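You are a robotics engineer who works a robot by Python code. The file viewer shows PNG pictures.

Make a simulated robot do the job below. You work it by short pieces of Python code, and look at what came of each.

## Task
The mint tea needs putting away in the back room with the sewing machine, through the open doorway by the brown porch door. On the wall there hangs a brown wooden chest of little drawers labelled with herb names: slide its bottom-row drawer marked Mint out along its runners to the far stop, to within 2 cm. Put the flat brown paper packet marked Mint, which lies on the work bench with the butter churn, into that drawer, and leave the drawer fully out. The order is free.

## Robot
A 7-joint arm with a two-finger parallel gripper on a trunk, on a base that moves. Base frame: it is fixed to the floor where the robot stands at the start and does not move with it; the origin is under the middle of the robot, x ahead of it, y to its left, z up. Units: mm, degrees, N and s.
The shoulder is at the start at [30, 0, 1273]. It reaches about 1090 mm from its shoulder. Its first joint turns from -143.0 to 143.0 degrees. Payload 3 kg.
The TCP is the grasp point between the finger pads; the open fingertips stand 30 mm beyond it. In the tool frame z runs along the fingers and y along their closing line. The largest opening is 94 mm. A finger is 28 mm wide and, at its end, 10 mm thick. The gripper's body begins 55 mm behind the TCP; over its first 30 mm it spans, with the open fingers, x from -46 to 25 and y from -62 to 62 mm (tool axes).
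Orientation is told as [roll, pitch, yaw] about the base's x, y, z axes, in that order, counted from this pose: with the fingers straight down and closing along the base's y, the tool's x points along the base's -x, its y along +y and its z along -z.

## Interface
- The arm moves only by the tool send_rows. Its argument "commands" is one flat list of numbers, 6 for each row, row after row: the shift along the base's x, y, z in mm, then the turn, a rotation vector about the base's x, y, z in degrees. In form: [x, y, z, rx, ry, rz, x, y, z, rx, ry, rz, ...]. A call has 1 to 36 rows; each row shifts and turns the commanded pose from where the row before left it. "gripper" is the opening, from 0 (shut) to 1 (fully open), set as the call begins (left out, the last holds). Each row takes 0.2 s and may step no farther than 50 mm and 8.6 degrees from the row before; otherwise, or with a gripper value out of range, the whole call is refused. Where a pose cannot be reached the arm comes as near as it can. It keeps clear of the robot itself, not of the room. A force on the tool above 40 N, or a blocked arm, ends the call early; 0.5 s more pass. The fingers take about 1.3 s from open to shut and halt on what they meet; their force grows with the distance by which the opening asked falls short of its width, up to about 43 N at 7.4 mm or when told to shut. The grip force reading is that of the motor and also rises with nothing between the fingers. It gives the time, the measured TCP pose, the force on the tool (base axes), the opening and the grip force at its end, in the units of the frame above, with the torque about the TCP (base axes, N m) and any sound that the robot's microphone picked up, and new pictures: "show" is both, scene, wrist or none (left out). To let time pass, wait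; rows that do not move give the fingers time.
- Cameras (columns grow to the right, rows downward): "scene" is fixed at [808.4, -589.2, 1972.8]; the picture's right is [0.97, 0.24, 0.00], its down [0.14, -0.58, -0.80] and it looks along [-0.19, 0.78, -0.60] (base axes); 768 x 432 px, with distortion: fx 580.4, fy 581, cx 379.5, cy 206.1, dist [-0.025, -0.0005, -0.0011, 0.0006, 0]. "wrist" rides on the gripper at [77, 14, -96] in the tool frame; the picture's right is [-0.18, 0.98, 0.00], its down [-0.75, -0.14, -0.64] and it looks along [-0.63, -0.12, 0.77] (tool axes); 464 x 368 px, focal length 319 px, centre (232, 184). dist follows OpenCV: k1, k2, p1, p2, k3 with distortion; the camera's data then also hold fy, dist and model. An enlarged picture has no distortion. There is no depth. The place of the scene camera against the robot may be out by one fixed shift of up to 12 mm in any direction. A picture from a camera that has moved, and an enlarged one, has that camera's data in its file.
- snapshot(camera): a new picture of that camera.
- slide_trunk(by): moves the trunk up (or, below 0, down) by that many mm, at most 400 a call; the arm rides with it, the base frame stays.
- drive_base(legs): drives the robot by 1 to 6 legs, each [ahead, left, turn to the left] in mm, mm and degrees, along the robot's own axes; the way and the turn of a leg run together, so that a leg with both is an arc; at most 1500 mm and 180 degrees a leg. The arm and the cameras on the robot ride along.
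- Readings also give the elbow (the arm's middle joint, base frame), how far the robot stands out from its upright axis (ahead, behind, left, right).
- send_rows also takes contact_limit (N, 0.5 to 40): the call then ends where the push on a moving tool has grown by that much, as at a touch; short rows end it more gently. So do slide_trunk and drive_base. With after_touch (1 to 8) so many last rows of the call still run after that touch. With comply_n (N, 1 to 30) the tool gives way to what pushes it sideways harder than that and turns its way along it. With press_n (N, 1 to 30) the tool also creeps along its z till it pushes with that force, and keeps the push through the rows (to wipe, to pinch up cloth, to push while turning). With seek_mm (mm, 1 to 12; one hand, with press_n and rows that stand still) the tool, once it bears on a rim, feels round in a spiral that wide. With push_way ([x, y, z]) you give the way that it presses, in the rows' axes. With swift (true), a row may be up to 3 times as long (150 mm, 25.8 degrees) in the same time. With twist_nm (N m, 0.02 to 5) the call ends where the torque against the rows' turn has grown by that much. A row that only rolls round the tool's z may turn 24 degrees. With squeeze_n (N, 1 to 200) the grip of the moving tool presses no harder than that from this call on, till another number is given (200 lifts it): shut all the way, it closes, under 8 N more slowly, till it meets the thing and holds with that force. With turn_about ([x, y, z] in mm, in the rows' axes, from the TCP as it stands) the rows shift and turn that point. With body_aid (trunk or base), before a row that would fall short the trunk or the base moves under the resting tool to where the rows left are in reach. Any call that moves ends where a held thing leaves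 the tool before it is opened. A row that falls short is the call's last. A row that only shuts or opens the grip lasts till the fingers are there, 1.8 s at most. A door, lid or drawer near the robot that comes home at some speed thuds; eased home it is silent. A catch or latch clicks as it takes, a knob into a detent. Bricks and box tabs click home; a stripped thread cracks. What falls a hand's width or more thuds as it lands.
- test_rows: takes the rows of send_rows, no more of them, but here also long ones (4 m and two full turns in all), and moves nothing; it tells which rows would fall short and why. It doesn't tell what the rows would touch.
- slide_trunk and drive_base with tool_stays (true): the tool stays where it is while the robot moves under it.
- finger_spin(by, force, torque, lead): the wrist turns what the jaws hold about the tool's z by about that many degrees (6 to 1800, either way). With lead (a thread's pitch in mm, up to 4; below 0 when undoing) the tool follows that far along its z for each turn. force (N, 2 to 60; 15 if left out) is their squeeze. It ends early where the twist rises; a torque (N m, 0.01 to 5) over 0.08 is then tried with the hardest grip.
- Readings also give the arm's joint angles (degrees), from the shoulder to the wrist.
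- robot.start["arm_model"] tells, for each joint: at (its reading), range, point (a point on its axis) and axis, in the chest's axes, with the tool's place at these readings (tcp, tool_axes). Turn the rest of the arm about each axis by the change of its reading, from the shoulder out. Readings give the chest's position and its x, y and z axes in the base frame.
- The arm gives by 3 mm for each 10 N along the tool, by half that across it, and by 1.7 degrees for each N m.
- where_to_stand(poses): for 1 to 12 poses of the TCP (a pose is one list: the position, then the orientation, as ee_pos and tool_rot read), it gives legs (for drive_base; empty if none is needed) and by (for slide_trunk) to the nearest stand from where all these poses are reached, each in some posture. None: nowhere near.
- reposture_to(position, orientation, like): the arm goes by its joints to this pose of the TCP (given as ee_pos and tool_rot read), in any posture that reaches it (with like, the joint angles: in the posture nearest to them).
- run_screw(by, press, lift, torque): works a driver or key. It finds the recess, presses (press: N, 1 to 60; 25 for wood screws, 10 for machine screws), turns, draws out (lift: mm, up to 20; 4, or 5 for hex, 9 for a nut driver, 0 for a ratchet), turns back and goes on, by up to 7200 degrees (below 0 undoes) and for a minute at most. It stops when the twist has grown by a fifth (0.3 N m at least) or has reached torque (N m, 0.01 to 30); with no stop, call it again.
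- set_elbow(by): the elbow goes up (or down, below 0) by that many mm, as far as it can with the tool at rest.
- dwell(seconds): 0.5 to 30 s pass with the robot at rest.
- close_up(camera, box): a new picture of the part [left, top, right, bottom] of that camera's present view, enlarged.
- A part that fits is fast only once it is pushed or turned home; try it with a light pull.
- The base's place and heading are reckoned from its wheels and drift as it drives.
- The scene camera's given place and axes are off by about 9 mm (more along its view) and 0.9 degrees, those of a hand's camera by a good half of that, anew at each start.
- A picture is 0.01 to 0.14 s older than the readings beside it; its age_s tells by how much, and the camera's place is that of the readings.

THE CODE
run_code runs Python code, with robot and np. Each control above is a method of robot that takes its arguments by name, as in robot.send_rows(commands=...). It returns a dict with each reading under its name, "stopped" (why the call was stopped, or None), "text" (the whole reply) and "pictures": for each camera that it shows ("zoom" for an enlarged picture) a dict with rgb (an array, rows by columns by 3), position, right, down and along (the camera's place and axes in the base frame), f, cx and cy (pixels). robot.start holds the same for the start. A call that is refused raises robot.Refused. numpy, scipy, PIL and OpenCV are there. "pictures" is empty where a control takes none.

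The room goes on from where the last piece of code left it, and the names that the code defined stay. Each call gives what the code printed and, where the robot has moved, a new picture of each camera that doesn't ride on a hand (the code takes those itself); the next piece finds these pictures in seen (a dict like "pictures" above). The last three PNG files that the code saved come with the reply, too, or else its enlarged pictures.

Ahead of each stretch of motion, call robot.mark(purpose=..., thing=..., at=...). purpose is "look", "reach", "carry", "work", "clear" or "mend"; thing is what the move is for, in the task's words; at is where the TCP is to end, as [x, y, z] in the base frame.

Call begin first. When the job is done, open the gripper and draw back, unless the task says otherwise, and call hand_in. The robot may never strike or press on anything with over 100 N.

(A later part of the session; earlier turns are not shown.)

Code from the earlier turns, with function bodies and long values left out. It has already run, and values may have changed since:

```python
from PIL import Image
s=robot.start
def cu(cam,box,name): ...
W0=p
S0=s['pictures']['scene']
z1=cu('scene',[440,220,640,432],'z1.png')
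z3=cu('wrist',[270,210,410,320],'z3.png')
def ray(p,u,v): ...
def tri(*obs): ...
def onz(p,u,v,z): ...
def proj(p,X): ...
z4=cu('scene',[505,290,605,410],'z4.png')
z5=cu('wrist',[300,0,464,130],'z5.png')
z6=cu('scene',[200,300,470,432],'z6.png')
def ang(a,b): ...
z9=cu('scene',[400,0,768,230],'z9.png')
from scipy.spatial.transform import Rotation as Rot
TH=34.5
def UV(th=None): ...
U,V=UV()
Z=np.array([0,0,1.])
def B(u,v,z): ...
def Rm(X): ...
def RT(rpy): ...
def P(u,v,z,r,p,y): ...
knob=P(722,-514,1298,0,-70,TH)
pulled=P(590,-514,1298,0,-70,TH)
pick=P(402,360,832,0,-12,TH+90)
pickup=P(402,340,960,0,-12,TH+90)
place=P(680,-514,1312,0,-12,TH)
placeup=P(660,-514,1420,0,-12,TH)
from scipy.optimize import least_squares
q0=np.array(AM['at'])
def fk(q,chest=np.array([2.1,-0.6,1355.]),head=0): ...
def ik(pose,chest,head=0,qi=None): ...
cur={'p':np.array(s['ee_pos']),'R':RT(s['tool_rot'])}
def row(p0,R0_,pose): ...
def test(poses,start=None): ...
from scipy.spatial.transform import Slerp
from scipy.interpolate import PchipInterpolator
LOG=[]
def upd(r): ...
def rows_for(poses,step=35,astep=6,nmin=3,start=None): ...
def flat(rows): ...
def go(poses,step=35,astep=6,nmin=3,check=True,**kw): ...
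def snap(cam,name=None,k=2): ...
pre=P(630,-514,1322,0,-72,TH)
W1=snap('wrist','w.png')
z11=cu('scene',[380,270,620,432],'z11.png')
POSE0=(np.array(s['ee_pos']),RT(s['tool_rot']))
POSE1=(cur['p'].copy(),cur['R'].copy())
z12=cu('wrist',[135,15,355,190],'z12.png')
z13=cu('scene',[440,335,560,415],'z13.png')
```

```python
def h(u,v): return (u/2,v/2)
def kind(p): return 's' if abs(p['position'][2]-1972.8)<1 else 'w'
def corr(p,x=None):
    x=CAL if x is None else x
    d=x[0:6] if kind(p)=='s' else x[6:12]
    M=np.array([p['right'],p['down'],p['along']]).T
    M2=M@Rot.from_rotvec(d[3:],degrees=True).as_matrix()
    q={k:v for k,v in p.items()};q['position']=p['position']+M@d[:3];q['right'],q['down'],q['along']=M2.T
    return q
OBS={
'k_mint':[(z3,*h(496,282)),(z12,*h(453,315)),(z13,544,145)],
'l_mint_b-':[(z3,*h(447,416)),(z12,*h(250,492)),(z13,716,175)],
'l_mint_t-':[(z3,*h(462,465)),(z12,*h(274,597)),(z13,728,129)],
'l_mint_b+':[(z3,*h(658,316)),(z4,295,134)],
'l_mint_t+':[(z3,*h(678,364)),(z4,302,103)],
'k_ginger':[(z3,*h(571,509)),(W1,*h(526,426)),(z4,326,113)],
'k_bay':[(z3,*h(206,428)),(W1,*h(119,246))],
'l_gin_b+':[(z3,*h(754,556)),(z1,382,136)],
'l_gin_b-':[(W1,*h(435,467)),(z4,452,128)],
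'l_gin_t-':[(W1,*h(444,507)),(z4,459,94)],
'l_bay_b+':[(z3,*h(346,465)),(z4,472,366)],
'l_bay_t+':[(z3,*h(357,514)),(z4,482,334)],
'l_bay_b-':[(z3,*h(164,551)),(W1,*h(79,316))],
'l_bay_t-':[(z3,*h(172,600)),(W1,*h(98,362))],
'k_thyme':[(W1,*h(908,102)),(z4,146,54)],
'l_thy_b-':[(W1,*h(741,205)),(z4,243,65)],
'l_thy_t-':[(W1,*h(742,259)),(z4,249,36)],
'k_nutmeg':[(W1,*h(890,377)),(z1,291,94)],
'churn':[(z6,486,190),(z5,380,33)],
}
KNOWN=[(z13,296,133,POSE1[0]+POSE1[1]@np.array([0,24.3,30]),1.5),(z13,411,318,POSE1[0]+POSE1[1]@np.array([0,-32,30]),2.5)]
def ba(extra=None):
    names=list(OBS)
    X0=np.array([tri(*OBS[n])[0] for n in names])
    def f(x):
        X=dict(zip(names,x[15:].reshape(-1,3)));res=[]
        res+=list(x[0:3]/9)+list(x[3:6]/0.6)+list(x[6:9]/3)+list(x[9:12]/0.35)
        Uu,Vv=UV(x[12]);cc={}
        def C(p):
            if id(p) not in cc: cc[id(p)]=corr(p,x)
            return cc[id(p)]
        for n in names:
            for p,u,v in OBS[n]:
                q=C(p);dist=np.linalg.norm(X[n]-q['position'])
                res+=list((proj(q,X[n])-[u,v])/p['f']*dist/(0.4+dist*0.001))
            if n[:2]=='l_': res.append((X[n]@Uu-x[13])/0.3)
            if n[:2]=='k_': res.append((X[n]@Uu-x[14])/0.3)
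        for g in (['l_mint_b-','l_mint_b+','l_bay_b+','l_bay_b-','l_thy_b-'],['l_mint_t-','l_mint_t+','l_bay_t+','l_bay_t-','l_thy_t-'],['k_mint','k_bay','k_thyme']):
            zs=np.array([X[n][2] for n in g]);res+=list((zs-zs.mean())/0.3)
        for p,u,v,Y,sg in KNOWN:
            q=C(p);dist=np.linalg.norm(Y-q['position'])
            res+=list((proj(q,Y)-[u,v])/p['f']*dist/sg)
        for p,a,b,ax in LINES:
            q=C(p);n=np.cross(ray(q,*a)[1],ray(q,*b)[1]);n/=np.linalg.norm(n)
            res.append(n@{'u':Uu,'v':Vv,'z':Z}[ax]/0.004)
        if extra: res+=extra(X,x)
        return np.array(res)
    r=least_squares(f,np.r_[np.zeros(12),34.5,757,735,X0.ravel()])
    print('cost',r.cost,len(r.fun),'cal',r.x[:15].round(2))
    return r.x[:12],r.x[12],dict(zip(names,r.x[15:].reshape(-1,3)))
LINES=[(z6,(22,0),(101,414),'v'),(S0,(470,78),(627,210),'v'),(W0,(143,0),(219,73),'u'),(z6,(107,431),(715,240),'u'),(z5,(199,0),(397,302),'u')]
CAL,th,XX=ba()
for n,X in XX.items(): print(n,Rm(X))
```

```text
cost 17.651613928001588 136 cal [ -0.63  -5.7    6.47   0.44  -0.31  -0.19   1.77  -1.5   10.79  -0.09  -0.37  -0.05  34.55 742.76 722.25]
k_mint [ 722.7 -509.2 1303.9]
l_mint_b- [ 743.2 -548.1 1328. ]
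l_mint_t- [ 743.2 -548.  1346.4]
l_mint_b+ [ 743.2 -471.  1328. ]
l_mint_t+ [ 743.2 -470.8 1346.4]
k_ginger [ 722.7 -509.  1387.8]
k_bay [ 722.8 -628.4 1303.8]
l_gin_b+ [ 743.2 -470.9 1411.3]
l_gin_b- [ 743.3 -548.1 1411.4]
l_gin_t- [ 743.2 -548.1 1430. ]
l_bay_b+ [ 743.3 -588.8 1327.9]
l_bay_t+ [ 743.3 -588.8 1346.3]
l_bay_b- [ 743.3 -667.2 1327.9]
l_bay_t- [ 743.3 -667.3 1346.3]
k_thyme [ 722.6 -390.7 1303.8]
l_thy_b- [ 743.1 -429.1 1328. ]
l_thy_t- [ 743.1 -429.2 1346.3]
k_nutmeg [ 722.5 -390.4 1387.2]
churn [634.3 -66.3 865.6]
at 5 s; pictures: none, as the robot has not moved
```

```python
def ba(extra=None,sw=10):
    names=list(OBS)
    X0=np.array([tri(*OBS[n])[0] for n in names]);N=18
    def f(x):
        X=dict(zip(names,x[N:].reshape(-1,3)));res=[]
        res+=list(x[0:3]/[9,9,15])+list(x[3:6]/0.6)+list(x[6:9]/[3,3,sw])+list(x[9:12]/0.35)
        Uu,Vv=UV(x[12]);cc={}
        def C(p):
            if id(p) not in cc: cc[id(p)]=corr(p,x)
            return cc[id(p)]
        for n in names:
            for p,u,v in OBS[n]:
                q=C(p);dist=np.linalg.norm(X[n]-q['position'])
                res+=list((proj(q,X[n])-[u,v])/p['f']*dist/(0.4+dist*0.001))
            if n[:2]=='l_': res.append((X[n]@Uu-x[13])/0.3)
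            if n[:2]=='k_': res.append((X[n]@Uu-x[14])/0.3)
        for g in (['l_mint_b-','l_mint_b+','l_bay_b+','l_bay_b-','l_thy_b-'],['l_mint_t-','l_mint_t+','l_bay_t+','l_bay_t-','l_thy_t-'],['k_mint','k_bay','k_thyme']):
            zs=np.array([X[n][2] for n in g]);res+=list((zs-zs.mean())/0.3)
        for p,u,v,Y,sg in KNOWN:
            q=C(p);dist=np.linalg.norm(Y-q['position'])
            res+=list((proj(q,Y)-[u,v])/p['f']*dist/sg)
        for p,a,b,ax in LINES:
            q=C(p);n=np.cross(ray(q,*a)[1],ray(q,*b)[1]);n/=np.linalg.norm(n)
            res.append(n@{'u':Uu,'v':Vv,'z':Z}[ax]/0.004)
        res+=[(x[15]-13)/1.5,x[16]/1,(x[17]-28.5)/2]
        for p,(pp,RR),g,uv in TIPS:
            Y=pp+RR@np.array([x[15],g+np.sign(g)*x[16],x[17]]);q=C(p)
            res+=list((proj(q,Y)-uv)/p['f']*125/0.5)
        if extra: res+=extra(X,x)
        return np.array(res)
    r=least_squares(f,np.r_[np.zeros(12),34.5,757,735,13,0,29,X0.ravel()])
    print('cost',r.cost,len(r.fun),'cal',r.x[:N].round(2))
    return r.x[:12],r.x[12],dict(zip(names,r.x[N:].reshape(-1,3)))
TIPS=[(z12,POSE1,-24.3,h(97,480)),(z12,POSE1,24.3,h(626,388)),(W0,POSE0,-46.95,h(207,277)),(W0,POSE0,46.95,h(692,193))]
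CAL,th,XX=ba()
for n in ('k_mint','k_ginger','l_mint_t-','churn'): print(n,Rm(XX[n]))
def onu(p,a,b,u):
    o,d=ray(corr(p),a,b);return Rm(o+d*(u-o@U)/(d@U))
def onv(p,a,b,v):
    o,d=ray(corr(p),a,b);return Rm(o+d*(v-o@V)/(d@V))
def oz(p,a,b,z): return Rm(onz(corr(p),a,b,z))
uf=XX['l_mint_t-']@U
print([onu(z12,*h(*q),uf) for q in [(72,208),(818,58),(847,565),(188,662)]])
print('knob rim',onu(z12,*h(389,315),uf-17),onu(z12,*h(520,315),uf-17))
vk=XX['k_mint']@V
print('knob side',onv(z13,544,145,vk),onv(z13,568,138,vk),onv(z13,616,123,vk))
```

```text
cost 23.99919280442201 147 cal [ -0.11  -4.81  13.35   0.44  -0.25  -0.3    3.54  -5.6   13.3   -0.25  -0.19   0.01  34.6  744.45 724.    12.16   0.66  26.84]
k_mint [ 724.9 -506.4 1301.8]
k_ginger [ 724.9 -506.2 1385.2]
l_mint_t- [ 745.4 -545.  1344.1]
churn [638.7 -62.7 861.1]
[array([ 745.4, -562.2, 1278.1]), array([ 745.4, -449.9, 1278. ]), array([ 745.4, -450.2, 1354.2]), array([ 745.4, -562.6, 1353.4])]
knob rim [ 728.4 -515.6 1300.6] [ 728.4 -497.1 1303.8]
knob side [ 724.4 -506.4 1302.2] [ 731.8 -506.4 1301.8] [ 746.7 -506.4 1301.6]
at 5 s; pictures: none, as the robot has not moved
```

```python
knob=P(710.5,-507,1306,0,-78,TH)
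t=test([knob,P(660,-507,1306,0,-78,TH),P(610,-507,1306,0,-78,TH),P(570,-507,1306,0,-78,TH),P(530,-507,1306,0,-78,TH)])
if 'every row' in t['text']:
    r=go([P(680,-507,1308,0,-78,TH),knob],step=18)
    z14=cu('scene',[470,325,590,405],'z14.png')
    W2=snap('wrist','w.png');POSE2=(cur['p'].copy(),cur['R'].copy())
```

```text
every row is in reach
7 rows; time_s: 6.4
ee_pos: [873.4, -16.5, 1306.1]
tool_rot: [0.4, -77.9, 34.2]
force: [-0.2, -0.2, 0.1]
torque: [-0.02, 0.02, 0.03]
finger_gap: 48.6
grip_force: 0.1
joint angles: [-20.1, 27.6, 24.8, 6.9, 83.3, 19.8, -109.5]
elbow: [478.4, -83.5, 1446.7]
joints allow a turn about the tool's z of: [290.0, -90.0]
trunk travel left (down, up): [-364.0, 26.0]
robot x, y, heading: [-3.2, -1.6, -0.3]
stands out: [918.0, 295.0, 256.0, 265.0]
chest position: [5.2, -0.6, 1357.7]
chest axes: [[1.0, 0.0001, -0.0035], [-0.0001, 1.0, -0.0002], [0.0035, 0.0002, 1.0]]
room [ 710.4 -508.3 1306.1]
z14.png (435, 768, 3) {'position': array([ 808.4, -589.2, 1972.8]), 'right': array([0.971, 0.238, 0.   ]), 'down': array([ 0.142, -0.582, -0.801]), 'along': array([-0.191,  0.778, -0.599]), 'f': 3113.1, 'cx': -427.2, 'cy': -638.7, 'age_s': 0.089}
at 6 s; pictures: scene, z14.png, w.png
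```

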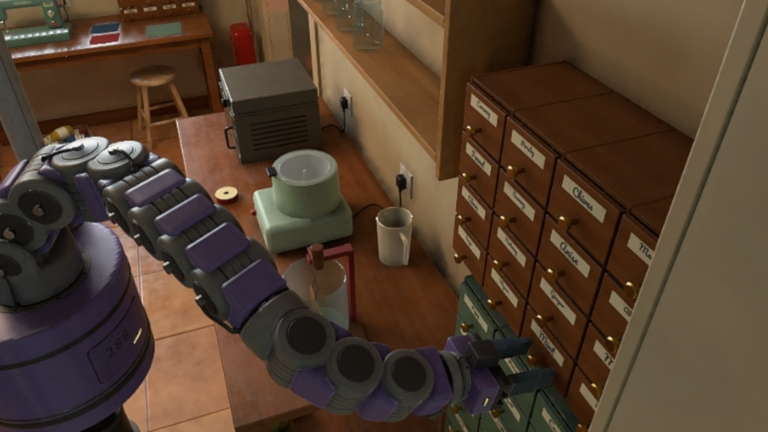

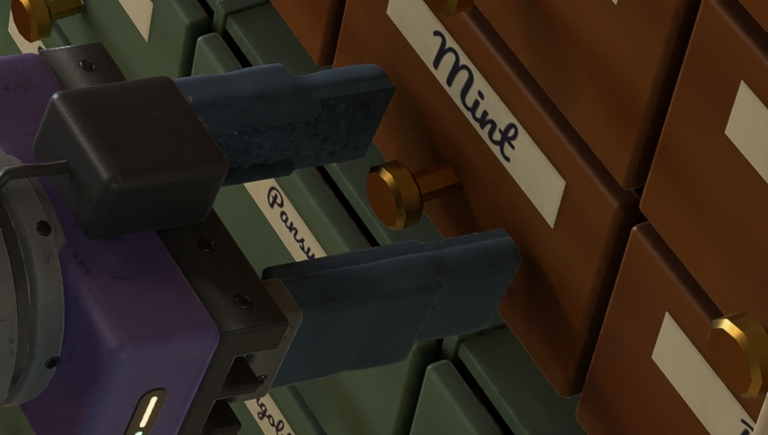

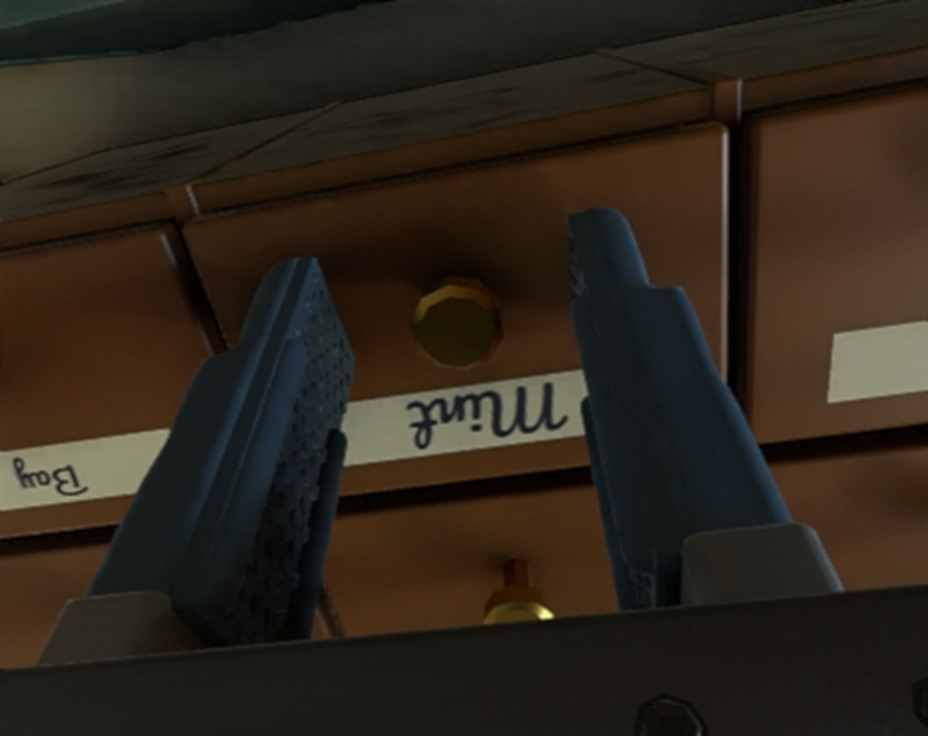

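```python
OBS['k_mint'].append((W2,*h(457,330)))
r=upd(robot.send_rows(commands=[0]*6,gripper=0));print(r['text'],Rm(cur['p']))
z15=cu('scene',[470,325,590,405],'z15.png')
```

```text
time_s: 7.1
ee_pos: [871.6, -14.6, 1304.6]
tool_rot: [0.6, -77.7, 33.9]
force: [-2.8, 1.4, -0.2]
mean force: [-0.69, 0.46, -0.13]
torque: [0.04, -0.09, 0.05]
finger_gap: 17.6
grip_force: 43.3
joint angles: [-20.2, 27.6, 24.8, 6.9, 83.2, 19.8, -109.5]
elbow: [478.6, -81.1, 1447.0]
joints allow a turn about the tool's z of: [290.0, -90.0]
trunk travel left (down, up): [-364.0, 26.0]
robot x, y, heading: [-3.2, -1.6, -0.3]
stands out: [909.0, 295.0, 256.0, 265.0]
chest position: [4.9, -0.3, 1357.7]
chest axes: [[1.0, 0.0001, -0.0032], [-0.0001, 1.0, -0.0004], [0.0032, 0.0004, 1.0]] [ 710.  -505.7 1304.6]
z15.png (435, 768, 3) {'position': array([ 808.4, -589.2, 1972.8]), 'right': array([0.971, 0.238, 0.   ]), 'down': array([ 0.142, -0.582, -0.801]), 'along': array([-0.191,  0.778, -0.599]), 'f': 3113.1, 'cx': -427.2, 'cy': -638.7, 'age_s': 0.108}
at 7 s; pictures: scene, z15.png
```

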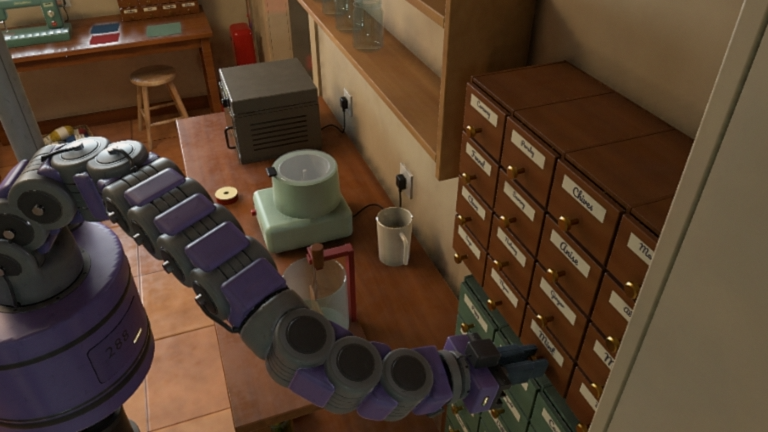

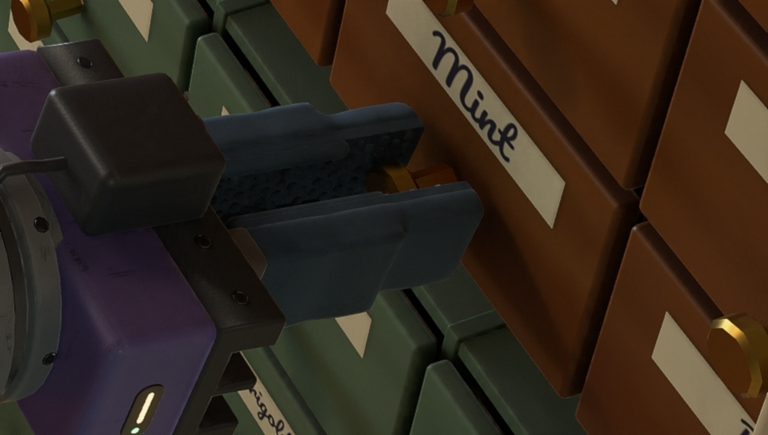

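```python
TH=34.55;U,V=UV()
G0=cur['p'].copy()
robot.mark(purpose='work',thing='drawer marked Mint',at=(G0-130*U).round().tolist())
rows=[[*(-5*U),0,0,0]]*32
r=upd(robot.send_rows(commands=flat(rows),contact_limit=13,comply_n=8));print(r['text'],Rm(cur['p']),Rm(cur['p']-G0),Rm(r['force']))
z16=cu('scene',[420,320,590,432],'z16.png')
W3=snap('wrist','w.png')
```

```text
time_s: 13.2
ee_pos: [768.4, -85.8, 1304.9]
tool_rot: [0.1, -78.0, 34.3]
force: [3.2, 2.2, 0.3]
torque: [-0.04, 0.0, -0.16]
finger_gap: 17.2
grip_force: 43.0
joint angles: [-21.3, 20.8, 36.5, 12.5, 63.2, 20.3, -125.2]
elbow: [394.7, -159.9, 1491.6]
joints allow a turn about the tool's z of: [310.0, -40.0]
trunk travel left (down, up): [-365.0, 25.0]
robot x, y, heading: [-3.2, -1.7, -0.3]
stands out: [806.0, 295.0, 256.0, 278.0]
chest position: [5.4, -0.3, 1356.5]
chest axes: [[1.0, -0.0002, -0.0043], [0.0002, 1.0, -0.0004], [0.0043, 0.0004, 1.0]]
stopped in row 28: the force on the tool changed by as much as was asked; the commanded pose now lies on the row's line, as far along as the tool got [ 584.2 -506.4 1304.9] [-125.4   -0.1    0.3] [ 3.9 -0.   0.3]
z16.png (435, 768, 3) {'position': array([ 808.4, -589.2, 1972.8]), 'right': array([0.971, 0.238, 0.   ]), 'down': array([ 0.142, -0.582, -0.801]), 'along': array([-0.191,  0.778, -0.599]), 'f': 2223.0, 'cx': -99.9, 'cy': -436.6, 'age_s': 0.064}
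at 13 s; pictures: scene, z16.png, w.png
```

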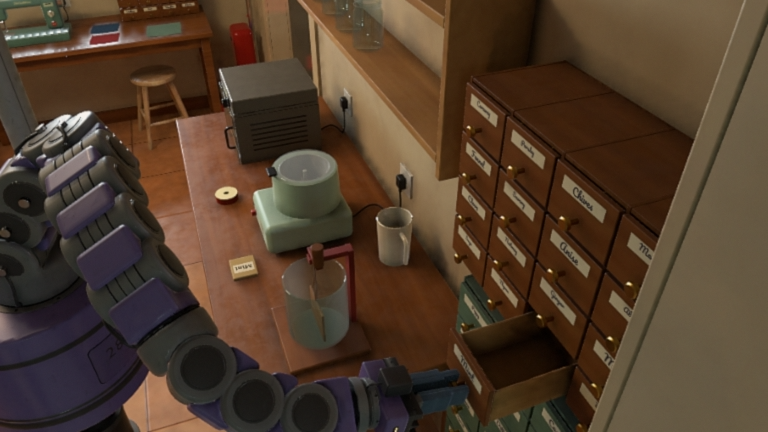

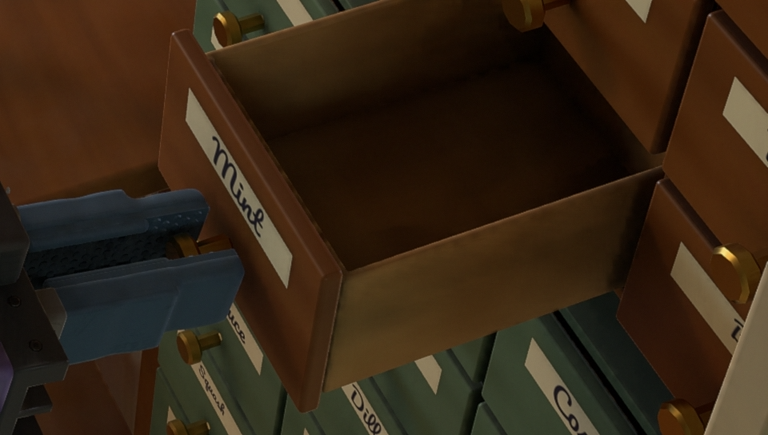

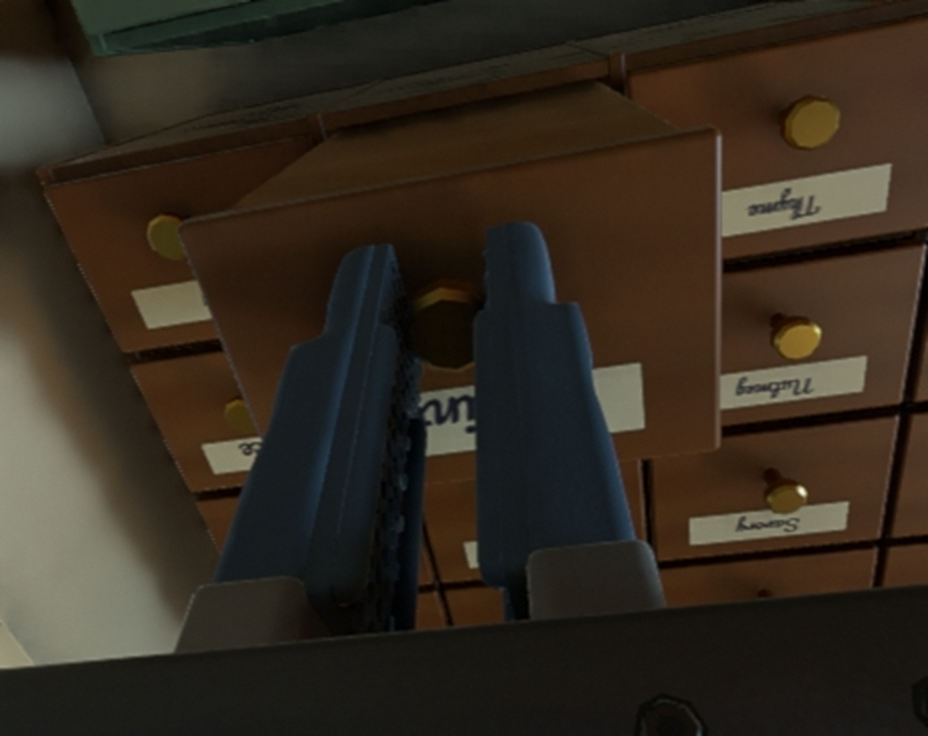

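```python
def bright(p,name,g=0.5,k=1):
    im=Image.fromarray((255*(p['rgb']/255.)**g).astype('uint8'))
    im.resize((im.width*k,im.height*k),Image.LANCZOS).save(name)
z17=cu('scene',[445,300,595,428],'z17.png');bright(z17,'z17.png',0.5,2)
print('label top corner now',onv(z16,293,257,-545),oz(z16,293,257,1344.1))
a=onu(z9,177,146,752);print('chest top front',a,'back',oz(z9,352,117,a[2]))
print('front top',oz(z16,172,33,1354),oz(z16,187,29,1354),oz(z16,325,278,1354),oz(z16,343,268,1354))
for zz in (1345,1350): print(zz,'near wall',oz(z16,346,272,zz),oz(z16,662,167,zz),'far wall',oz(z16,208,54,zz),oz(z16,395,0,zz))
```

```text
z17.png (435, 768, 3) {'position': array([ 808.4, -589.2, 1972.8]), 'right': array([0.971, 0.238, 0.   ]), 'down': array([ 0.142, -0.582, -0.801]), 'along': array([-0.191,  0.778, -0.599]), 'f': 1947.5, 'cx': -90.3, 'cy': -315.1, 'age_s': 0.064}
label top corner now [ 621.3 -545.  1341.9] [ 620.2 -546.4 1344.1]
chest top front [ 752.  -213.2 1609.9] back [ 919.3 -211.2 1609.9]
front top [ 621.  -451.8 1354. ] [ 626.9 -452.  1354. ] [ 621.6 -563.3 1354. ] [ 629.  -561.9 1354. ]
1345 near wall [ 633.5 -558.2 1345. ] [ 757.4 -558.6 1345. ] far wall [ 633.1 -458.4 1345. ] [ 710.5 -459.1 1345. ]
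1350 near wall [ 631.  -561.2 1350. ] [ 754.  -561.6 1350. ] far wall [ 630.7 -462.2 1350. ] [ 707.6 -462.9 1350. ]
at 13 s; pictures: z17.png
```

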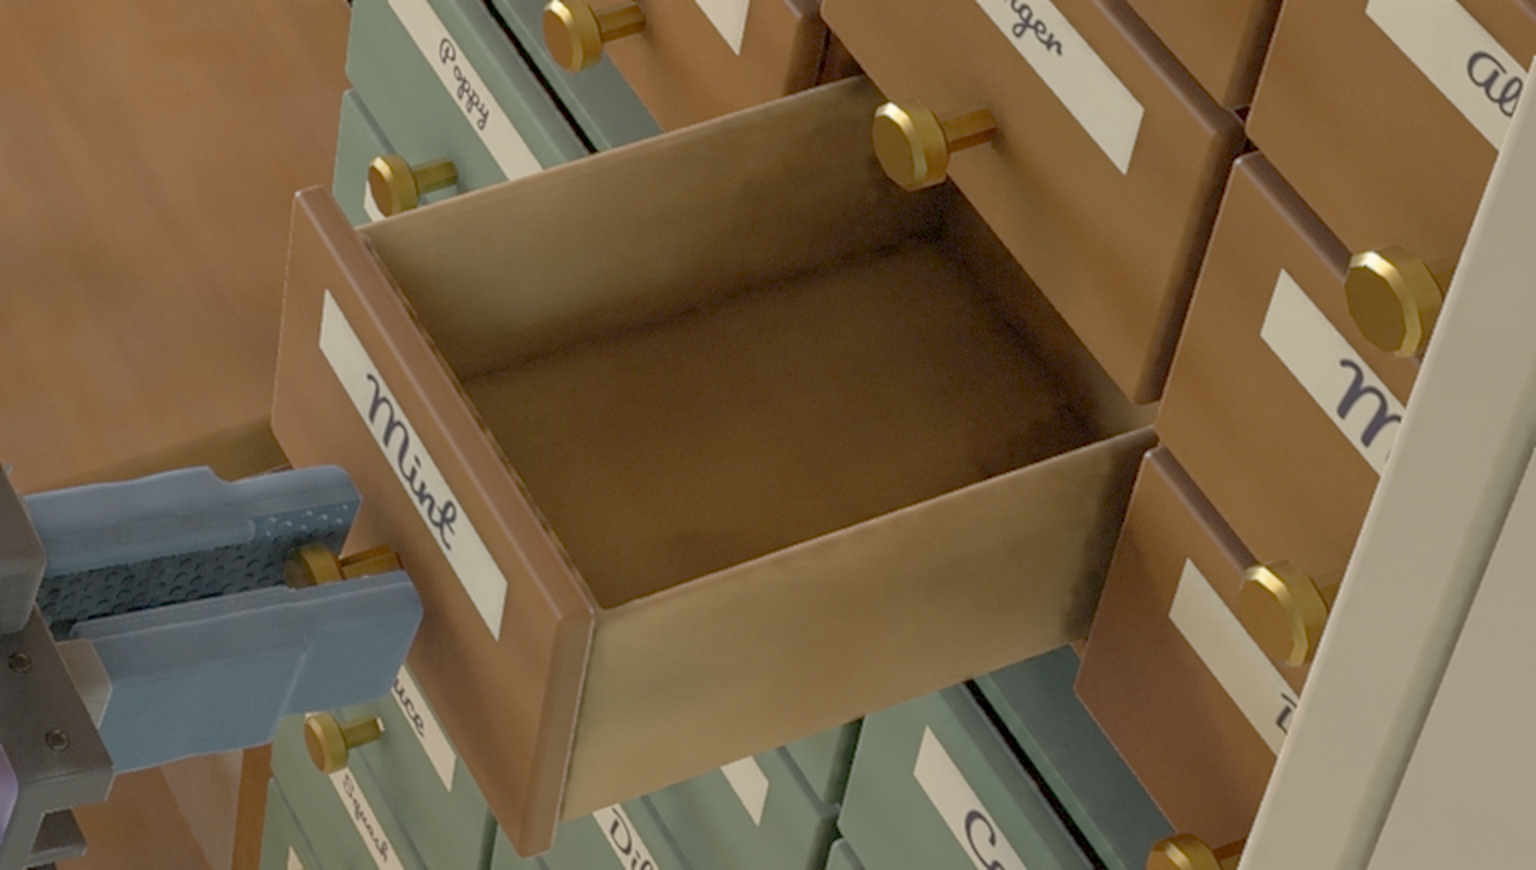

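```python
for zz in (1338,1340,1342): print(zz,'near wall',oz(z17,*h(604,612),zz),oz(z17,*h(1150,428),zz),'far wall',oz(z17,*h(366,230),zz),oz(z17,*h(860,76),zz))
print('floor far edge',onv(z17,*h(470,380),-458),onv(z17,*h(945,235),-458))
print('near wall bottom',onv(z17,*h(560,820),-557),onv(z17,*h(1085,640),-557))
print('bottom from wrist',[oz(W3,*h(*q),1281) for q in [(328,137),(597,81),(232,208),(683,130)]])
# packet
z18=cu('scene',[215,248,271,288],'z18.png');bright(z18,'z18.png',0.7,2)
for zz in (845,850,855):
    print(zz,'bench end',oz(z6,101,414,zz),oz(z6,715,222,zz),oz(z5,398,300,zz),oz(z5,208,0,zz))
```

```text
1338 near wall [ 637.3 -554.4 1338. ] [ 761.2 -554.3 1338. ] far wall [ 637.8 -453.7 1338. ] [ 759.3 -452.  1338. ]
1340 near wall [ 636.4 -555.6 1340. ] [ 759.9 -555.4 1340. ] far wall [ 636.8 -455.3 1340. ] [ 758.  -453.6 1340. ]
1342 near wall [ 635.4 -556.8 1342. ] [ 758.5 -556.6 1342. ] far wall [ 635.8 -456.7 1342. ] [ 756.7 -455.1 1342. ]
floor far edge [ 666.3 -458.  1282.3] [ 788.7 -458.  1281. ]
near wall bottom [ 634.4 -557.  1275.4] [ 758.7 -557.  1273.7]
bottom from wrist [array([ 764.3, -563.8, 1281. ]), array([ 779.4, -451.7, 1281. ]), array([ 646.5, -560.4, 1281. ]), array([ 641.6, -452.1, 1281. ])]
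z18.png (435, 768, 3) {'position': array([ 808.4, -589.2, 1972.8]), 'right': array([0.971, 0.238, 0.   ]), 'down': array([ 0.142, -0.582, -0.801]), 'along': array([-0.191,  0.778, -0.599]), 'f': 6279.0, 'cx': 1864.8, 'cy': -453.7, 'age_s': 0.064}
845 bench end [ 296.9 -150.7  845. ] [ 813.4 -150.2  845. ] [ 915.9 -154.1  845. ] [ 516.2 -153.3  845. ]
850 bench end [ 297.  -154.2  850. ] [ 811.2 -153.7  850. ] [ 911.7 -154.8  850. ] [ 514.3 -154.   850. ]
855 bench end [ 297.2 -157.7  855. ] [ 809.1 -157.2  855. ] [ 907.4 -155.6  855. ] [ 512.3 -154.7  855. ]
at 13 s; pictures: z18.png
```

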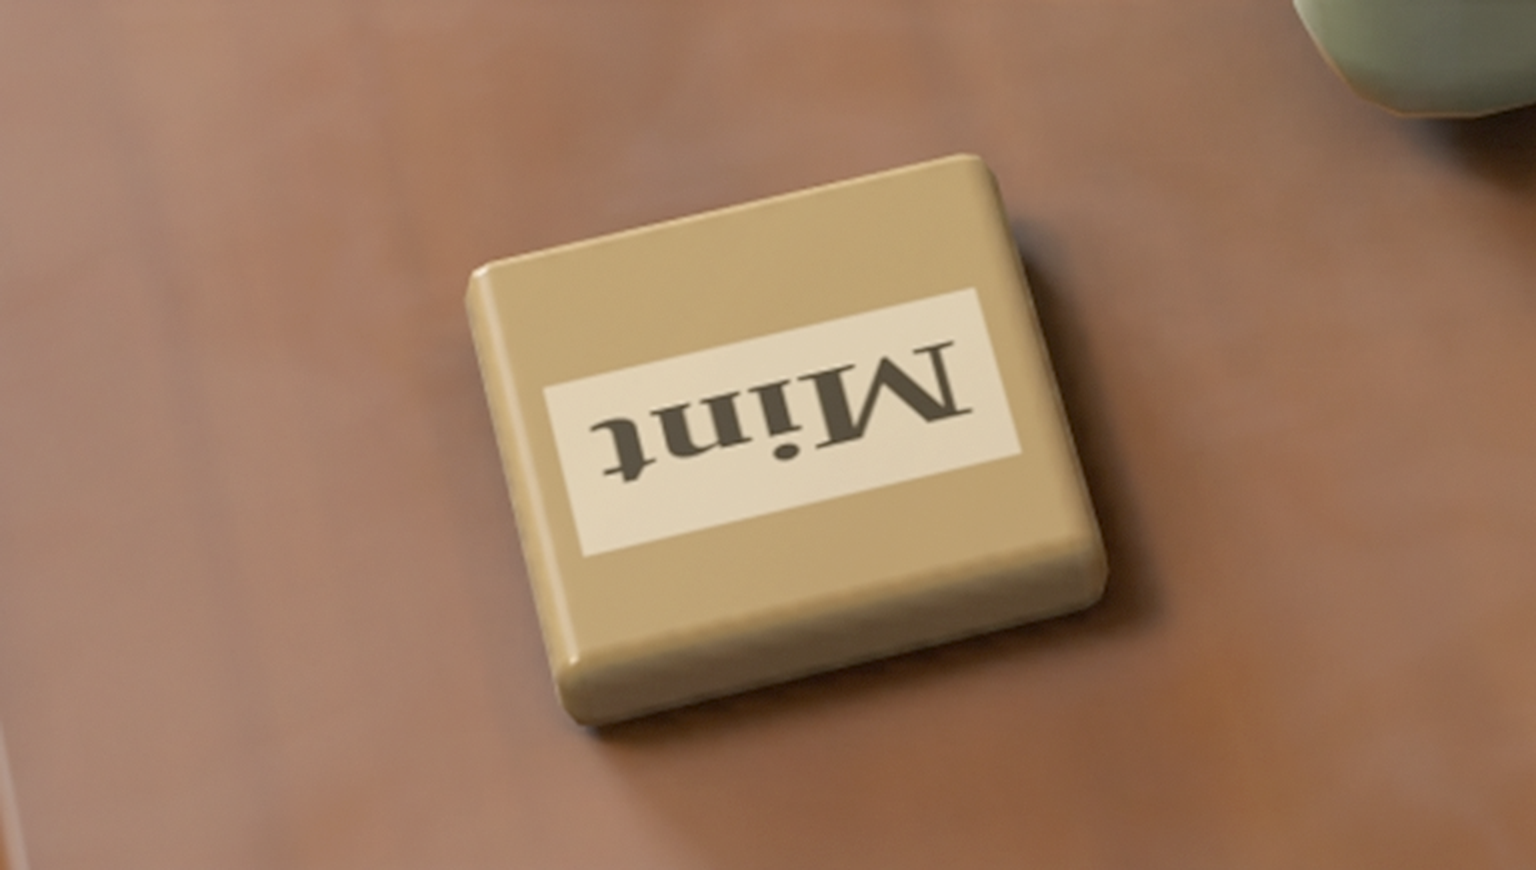

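```python
POSE3=(cur['p'].copy(),cur['R'].copy())
print('label',[oz(z18,*h(*q),867) for q in [(543,389),(975,288),(1022,452),(583,557)]])
print('left edge(low)',oz(z18,*h(466,303),853),oz(z18,*h(560,700),853),'(high)',oz(z18,*h(466,303),864),oz(z18,*h(560,700),864))
print('right edge',oz(z18,*h(997,185),864),oz(z18,*h(1105,550),864))
print('far edge',oz(z18,*h(490,262),866),oz(z18,*h(960,154),866))
print('near bottom',oz(z18,*h(595,725),851),oz(z18,*h(1090,606),851))
print('near top',oz(z18,*h(590,660),866),oz(z18,*h(1080,540),866))
def tool_on(p,pose,a,b,ax,val):
    o,d=ray(corr(p),a,b);o=pose[1].T@(o-pose[0]);d=pose[1].T@d
    return (o+d*(val-o[ax])/d[ax]).round(1)
print('right finger outline (x=+13)')
for q in [(568,215),(618,212),(650,286),(684,289),(722,383),(790,521),(810,527),(843,590),(683,540),(573,305)]:
    print(q,tool_on(W1,POSE1,*h(*q),0,13))
print('left finger outline (x=+13)')
for q in [(316,258),(280,263),(238,350),(207,358),(165,445),(88,596),(68,602),(36,665),(165,593)]:
    print(q,tool_on(W1,POSE1,*h(*q),0,13))
print('box',[tool_on(z11,POSE1,*q,0,-46) for q in [(165,208),(235,205),(255,255),(185,265)]])
print('purple top',[tool_on(z11,POSE1,*q,0,-25) for q in [(115,192),(167,190),(245,335),(170,350)]])
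print('rail top',[tool_on(z11,POSE1,*q,0,-22) for q in [(168,187),(198,186),(280,335),(247,335)]])
for zz in (1130,1180): print('churn top',zz,oz(S0,316,246,zz),oz(S0,350,245,zz))
print('churn knob on v',onv(S0,316,246,40),onv(S0,350,245,40),onv(S0,283,280,40))
print('churn base',[oz(z6,*q,862) for q in [(206,71),(260,253),(486,190)]])
print('processor',oz(S0,270,254,850),oz(S0,352,234,850),oz(S0,253,212,890),'spool',oz(S0,227,199,850))
```

```text
label [array([373.6, 349.2, 867. ]), array([429.8, 349.3, 867. ]), array([429.7, 315.7, 867. ]), array([373.5, 315.4, 867. ])]
left edge(low) [367.3 386.  853. ] [367.  305.5 853. ] (high) [366.9 373.  864. ] [366.6 293.3 864. ]
right edge [436.6 372.2 864. ] [436.5 296.9 864. ]
far edge [371.  377.7 866. ] [432.9 377.7 866. ]
near bottom [370.5 301.6 851. ] [433.8 301.5 851. ]
near top [371.3 297.1 866. ] [433.7 297.6 866. ]
right finger outline (x=+13)
(568, 215) [13.  25.4 27.4]
(618, 212) [13.  34.3 25.2]
(650, 286) [13.  34.7  0.3]
(684, 289) [13.  39.3 -1.9]
(722, 383) [ 13.   38.5 -23.1]
(790, 521) [ 13.   38.9 -44. ]
(810, 527) [ 13.   40.5 -44.9]
(843, 590) [ 13.   40.6 -51.8]
(683, 540) [ 13.   28.2 -44.9]
(573, 305) [13.  22.6 -1.6]
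left finger outline (x=+13)
(316, 258) [ 13.  -24.4  27.3]
(280, 263) [ 13.  -32.   27.8]
(238, 350) [ 13.  -32.9   0.2]
(207, 358) [ 13.  -38.2  -0.8]
(165, 445) [ 13.  -38.1 -20.5]
(88, 596) [ 13.  -38.5 -44. ]
(68, 602) [ 13.  -40.8 -44.5]
(36, 665) [ 13.  -40.8 -51.7]
(165, 593) [ 13.  -28.7 -44.7]
box [array([-46. ,  13.5, -99.5]), array([-46. ,  12.3, -61.1]), array([-46. , -18.5, -66. ]), array([ -46. ,  -20.6, -104.9])]
purple top [array([ -25. ,   44.7, -105.6]), array([-25. ,  43.8, -76.4]), array([-25. , -45.7, -77.1]), array([ -25. ,  -48.9, -118.1])]
rail top [array([-22. ,  48.5, -72.6]), array([-22. ,  47.9, -55.2]), array([-22. , -45.7, -56.6]), array([-22. , -43.6, -73.6])]
churn top 1130 [ 550.1   45.4 1130. ] [ 622.4   22.4 1130. ]
churn top 1180 [ 537.4  -12.8 1180. ] [ 605.3  -34.5 1180. ]
churn knob on v [ 548.9   40.  1134.6] [ 627.6   40.  1114.5] [ 466.8   40.  1058.3]
churn base [array([443.6, 155.2, 862. ]), array([442.8, -60.8, 862. ]), array([638.3, -63.8, 862. ])]
processor [485.4 383.  850. ] [739.7 388.  850. ] [471.3 549.4 890. ] spool [408.6 705.5 850. ]
at 13 s; pictures: none, as the robot has not moved
```

```python
for dz in (360,300,240,180,120):
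    print('dz',dz)
    zt=max(970+dz,1200)
    path=[P(548,-506,1308,0,-76,TH),P(490,-330,1335,0,-52,TH+5),P(490,-20,1335,0,-35,TH+45),P(402,265,zt,0,-30,TH+90)]
    rows=rows_for(path,step=42,astep=7)
    c=flat(rows)+[0,0,970+dz-zt,0,0,0]+[*B(0,42,-84),0,0,0]
    print(len(rows),robot.test_rows(commands=[float(x) for x in c])['text'])
```

```text
dz 360
22 every row is in reach
dz 300
22 every row is in reach
dz 240
23 every row is in reach
dz 180
23 every row is in reach
dz 120
23 every row is in reach
at 13 s; pictures: scene
```

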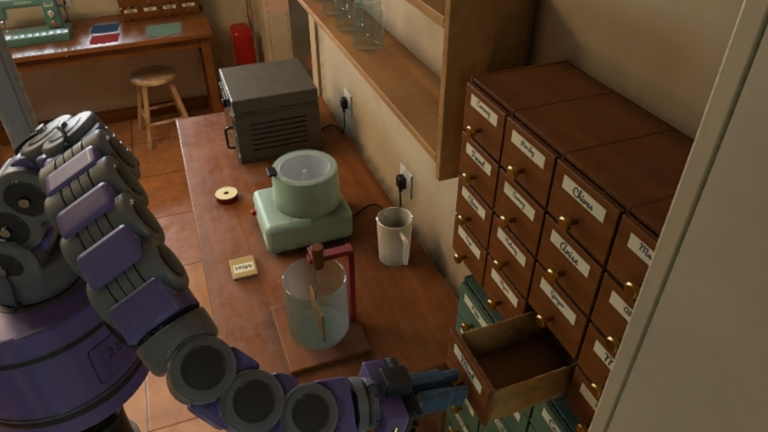

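```python
for dz in (0,60):
    path=[P(548,-506,1308,0,-76,TH),P(490,-330,1335,0,-52,TH+5),P(470,20,1300,0,-35,TH+50),P(410,240,1130,0,-30,TH+85),P(402,265,970+dz,0,-30,TH+90)]
    rows=rows_for(path,step=42,astep=7)
    c=flat(rows)+[*B(0,42,-84),0,0,0]
    print(len(rows),robot.test_rows(commands=[float(x) for x in c])['text'])
place=P(680,-506,1345,0,-6,TH);placeup=P(610,-506,1450,0,-6,TH)
print(robot.where_to_stand(poses=[place,placeup])['text'])
for su,sv in [(0,-250),(0,-330),(0,-400),(60,-450)]:
    sh=B(su,sv,0)
    print(su,sv,robot.where_to_stand(poses=[[*(np.array(q[:3])-sh).tolist(),*q[3:]] for q in (place,placeup)])['text'])
```

```text
27 every row is in reach
25 every row is in reach
legs: [[225.0, -225.0, 0.0]]
by: 0.0
0 -250 legs: []
by: 0.0
0 -330 legs: []
by: 0.0
0 -400 legs: []
by: 0.0
60 -450 legs: []
by: 0.0
at 13 s; pictures: scene
```

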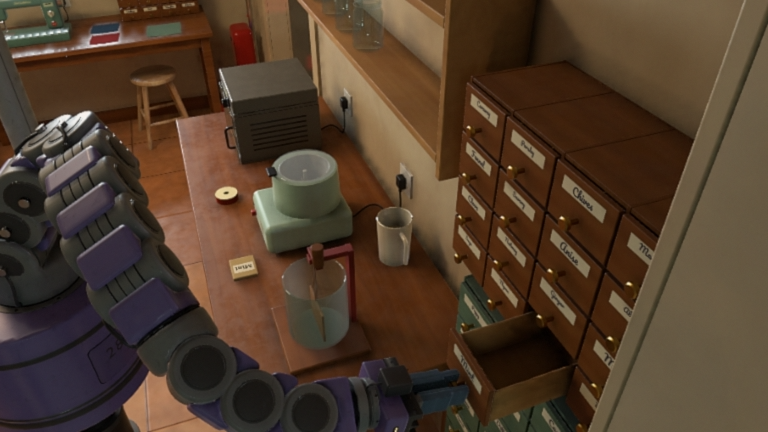

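```python
robot.mark(purpose='clear',thing='drawer marked Mint',at=B(548,-506,1306).round().tolist())
rows=[[0]*6]*2+[[*(-d*U),0,0,0] for d in (8,14,14)]
r=upd(robot.send_rows(commands=flat(rows),gripper=0.5));print(r['stopped'],r['finger_gap'],r['force'],Rm(cur['p']))
if r['stopped'] is None:
    robot.mark(purpose='reach',thing='paper packet marked Mint',at=B(402,308,885).round().tolist())
    path=[P(490,-330,1335,0,-52,TH+5),P(460,20,1300,0,-35,TH+50),P(408,225,1130,0,-30,TH+85),P(402,272,965,0,-30,TH+90)]
    r=go(path,step=44,astep=7,gripper=1.0)
    W4=snap('wrist','w.png');POSE4=(cur['p'].copy(),cur['R'].copy())
    z19=cu('scene',[170,180,330,300],'z19.png')
```

```text
None 47.4 [-0.5, -0.6, -0.5] [ 545.2 -505.6 1306.9]
25 rows; time_s: 24.2
ee_pos: [178.5, 451.8, 964.8]
tool_rot: [0.1, -29.7, 124.2]
force: [-0.3, 0.1, -0.4]
torque: [0.0, 0.04, 0.01]
finger_gap: 93.6
grip_force: 0.0
joint angles: [-34.8, 23.9, -29.4, 26.0, 134.6, 14.3, -164.2]
elbow: [198.3, 351.8, 1393.6]
joints allow a turn about the tool's z of: [360.0, -10.0]
trunk travel left (down, up): [-365.0, 25.0]
robot x, y, heading: [-3.2, -1.6, -0.3]
stands out: [307.0, 295.0, 506.0, 265.0]
chest position: [1.3, 5.0, 1357.3]
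chest axes: [[1.0, -0.0001, -0.0014], [0.0, 1.0, -0.0036], [0.0014, 0.0036, 1.0]]
room [403.2 270.9 964.8]
z19.png (435, 768, 3) {'position': array([ 808.4, -589.2, 1972.8]), 'right': array([0.971, 0.238, 0.   ]), 'down': array([ 0.142, -0.582, -0.801]), 'along': array([-0.191,  0.778, -0.599]), 'f': 2097.4, 'cx': 853.8, 'cy': 94.2, 'age_s': 0.063}
at 24 s; pictures: scene, w.png, z19.png
```

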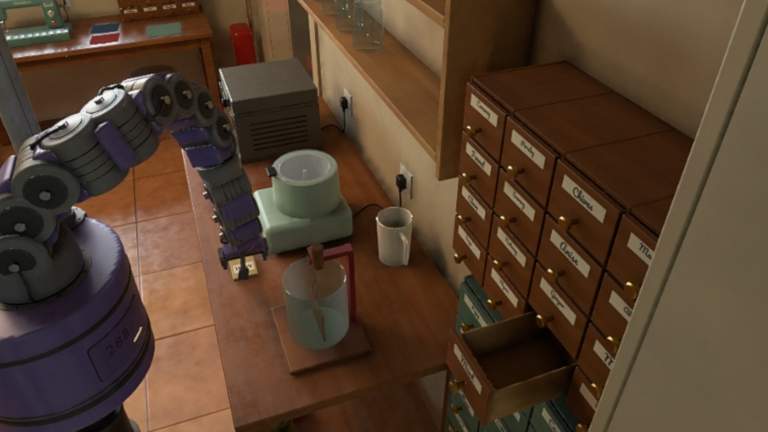

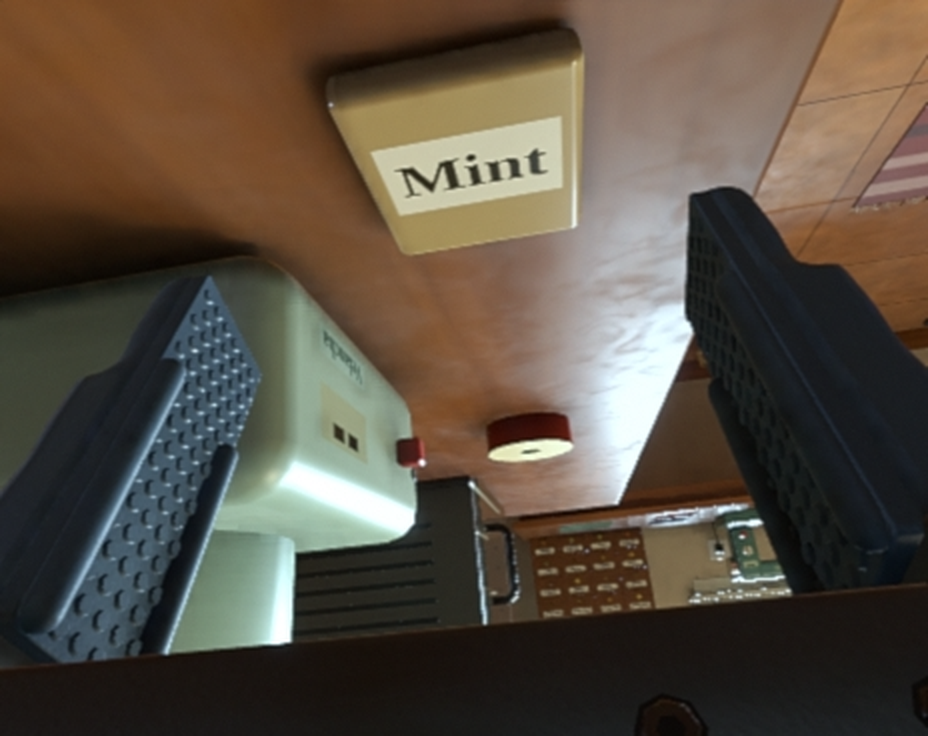

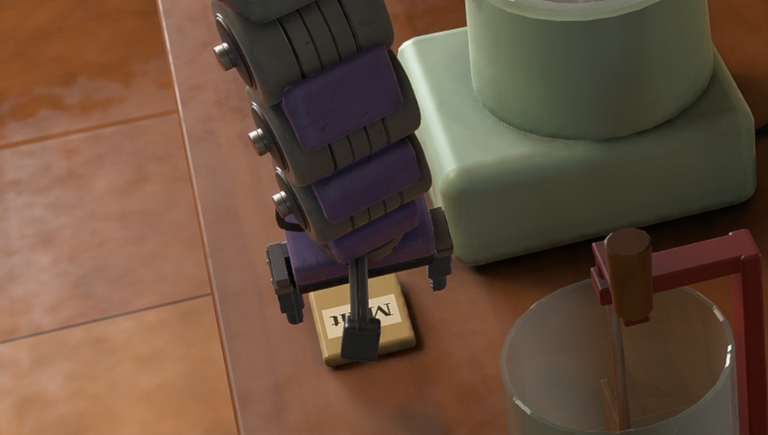

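```python
z20=cu('wrist',[150,5,305,135],'z20.png');bright(z20,'z20.png',0.7,2)
```

```text
z20.png (368, 464, 3) {'position': array([ 231.6,  348.9, 1009.8]), 'right': array([-0.901, -0.423,  0.095]), 'down': array([-0.07 ,  0.357,  0.931]), 'along': array([-0.428,  0.833, -0.351]), 'f': 902.2, 'cx': 244.7, 'cy': 506.7, 'age_s': 0.026}
at 24 s; pictures: z20.png
```

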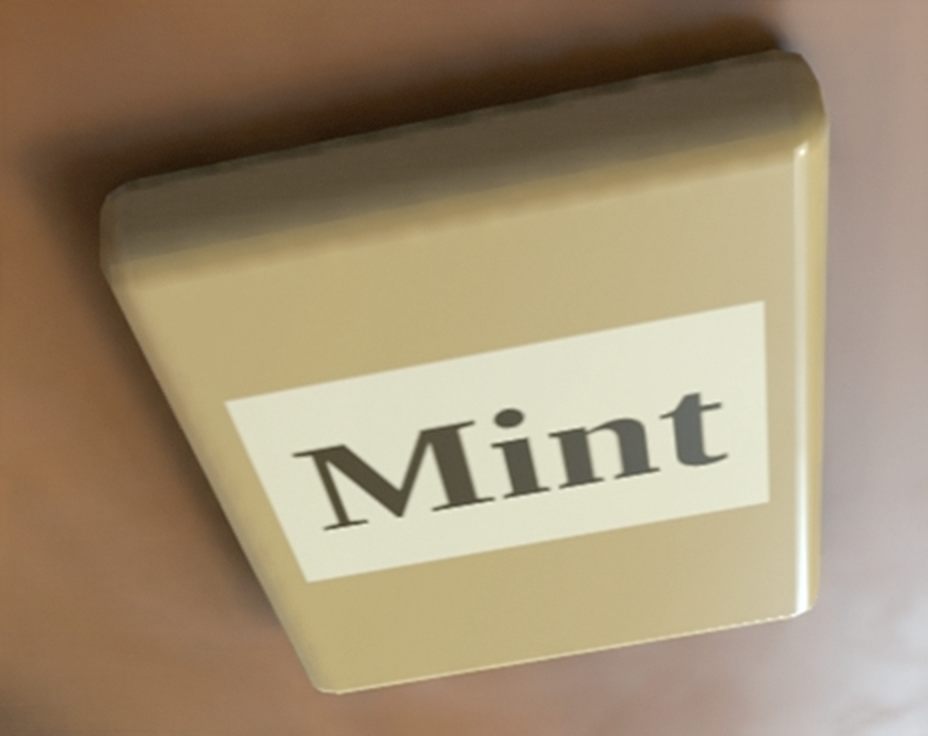

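```python
OBS['p1']=[(z18,*h(543,389)),(z20,*h(770,501))]
OBS['p2']=[(z18,*h(975,288)),(z20,*h(308,582))]
OBS['p3']=[(z18,*h(1022,452)),(z20,*h(224,401))]
OBS['p4']=[(z18,*h(583,557)),(z20,*h(764,300))]
OBS['spool']=[(S0,*h(452,386)),(W4,*h(530,451))]
for n in ('p1','p2','p3','p4','spool'):
    X,e=tri(*[(corr(p),u,v) for p,u,v in OBS[n]]);print(n,Rm(X),e)
for zz in (860,864,868):
    L=[oz(z20,*OBS[n][1][1:],zz) for n in ('p1','p2','p3','p4')];print(zz,L,L[1][0]-L[0][0],L[2][0]-L[3][0])
OBS['k_thyme'].append((W3,*h(813,124)));OBS['k_nutmeg'].append((W3,*h(798,340)))
LINES.append((W4,h(840,0),h(618,503),'v'))
def ex(X,x):
    zs=np.array([X[n][2] for n in ('p1','p2','p3','p4')]);return list((zs-zs.mean())/0.1)
CAL1=CAL.copy()
CAL,th,XX=ba(ex)
for n in ('k_mint','k_ginger','l_mint_t-','churn','p1','p2','p3','p4','spool'): print(n,Rm(XX[n]))
zt=XX['p1'][2]
print('far edge',oz(z20,*h(340,694),zt-1),oz(z20,*h(800,616),zt-1))
print('sides',oz(z20,*h(103,270),zt-4),oz(z20,*h(312,683),zt-4),oz(z20,*h(829,130),zt-4),oz(z20,*h(818,595),zt-4))
vc=np.mean([XX[n]@V for n in ('p1','p2','p3','p4')]);vf=oz(z20,*h(570,655),zt-1)[1]+1;vn=2*vc-vf
print('v near',vn,'len',vf-vn,'near bottom',onv(z20,*h(130,182),vn+1.2),onv(z20,*h(780,50),vn+1.2),onv(z18,*h(840,665),vn+1.2))
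```

```text
p1 [373.3 315.8 896.4] [0.8, 0.8]
p2 [427.5 342.7 875.5] [2.7, 2.7]
p3 [429.9 323.7 863.2] [2.4, 2.4]
p4 [373.1 289.6 892.9] [2.3, 2.3]
spool [407.9 687.2 886.4] [0.3, 0.3]
860 [array([369.6, 369.1, 860. ]), array([431.4, 368.7, 860. ]), array([431.2, 331.1, 860. ]), array([369.5, 331.7, 860. ])] 61.799999999999955 61.69999999999999
864 [array([370. , 363.3, 864. ]), array([430.1, 362.9, 864. ]), array([430. , 326.4, 864. ]), array([369.9, 327. , 864. ])] 60.10000000000002 60.10000000000002
868 [array([370.5, 357.5, 868. ]), array([428.8, 357.1, 868. ]), array([428.7, 321.7, 868. ]), array([370.4, 322.3, 868. ])] 58.30000000000001 58.30000000000001
cost 25.991544677207155 178 cal [  0.97  -4.84   8.62   0.55  -0.33  -0.14   3.47  -5.95  12.47  -0.26  -0.2    0.02  34.55 745.58 725.15  12.69   0.8   26.85]
k_mint [ 725.2 -507.1 1301.3]
k_ginger [ 725.1 -506.9 1385.2]
l_mint_t- [ 745.6 -545.9 1343.9]
churn [636.1 -63.9 865.5]
p1 [371.1 349.3 873.1]
p2 [427.1 348.9 873.1]
p3 [427.  314.9 873.1]
p4 [370.9 315.4 873.1]
spool [408.1 702.5 883. ]
far edge [430.1 377.2 872.1] [367.5 377.5 872.1]
sides [433.7 298.4 869.1] [434.1 378.1 869.1] [363.9 299.4 869.1] [364.7 378.  869.1]
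v near 285.93162122953134 len 92.36837877046867 near bottom [426.9 287.1 870.9] [368.6 287.1 871.5] [398.6 287.1 869.8]
at 24 s; pictures: none, as the robot has not moved
```

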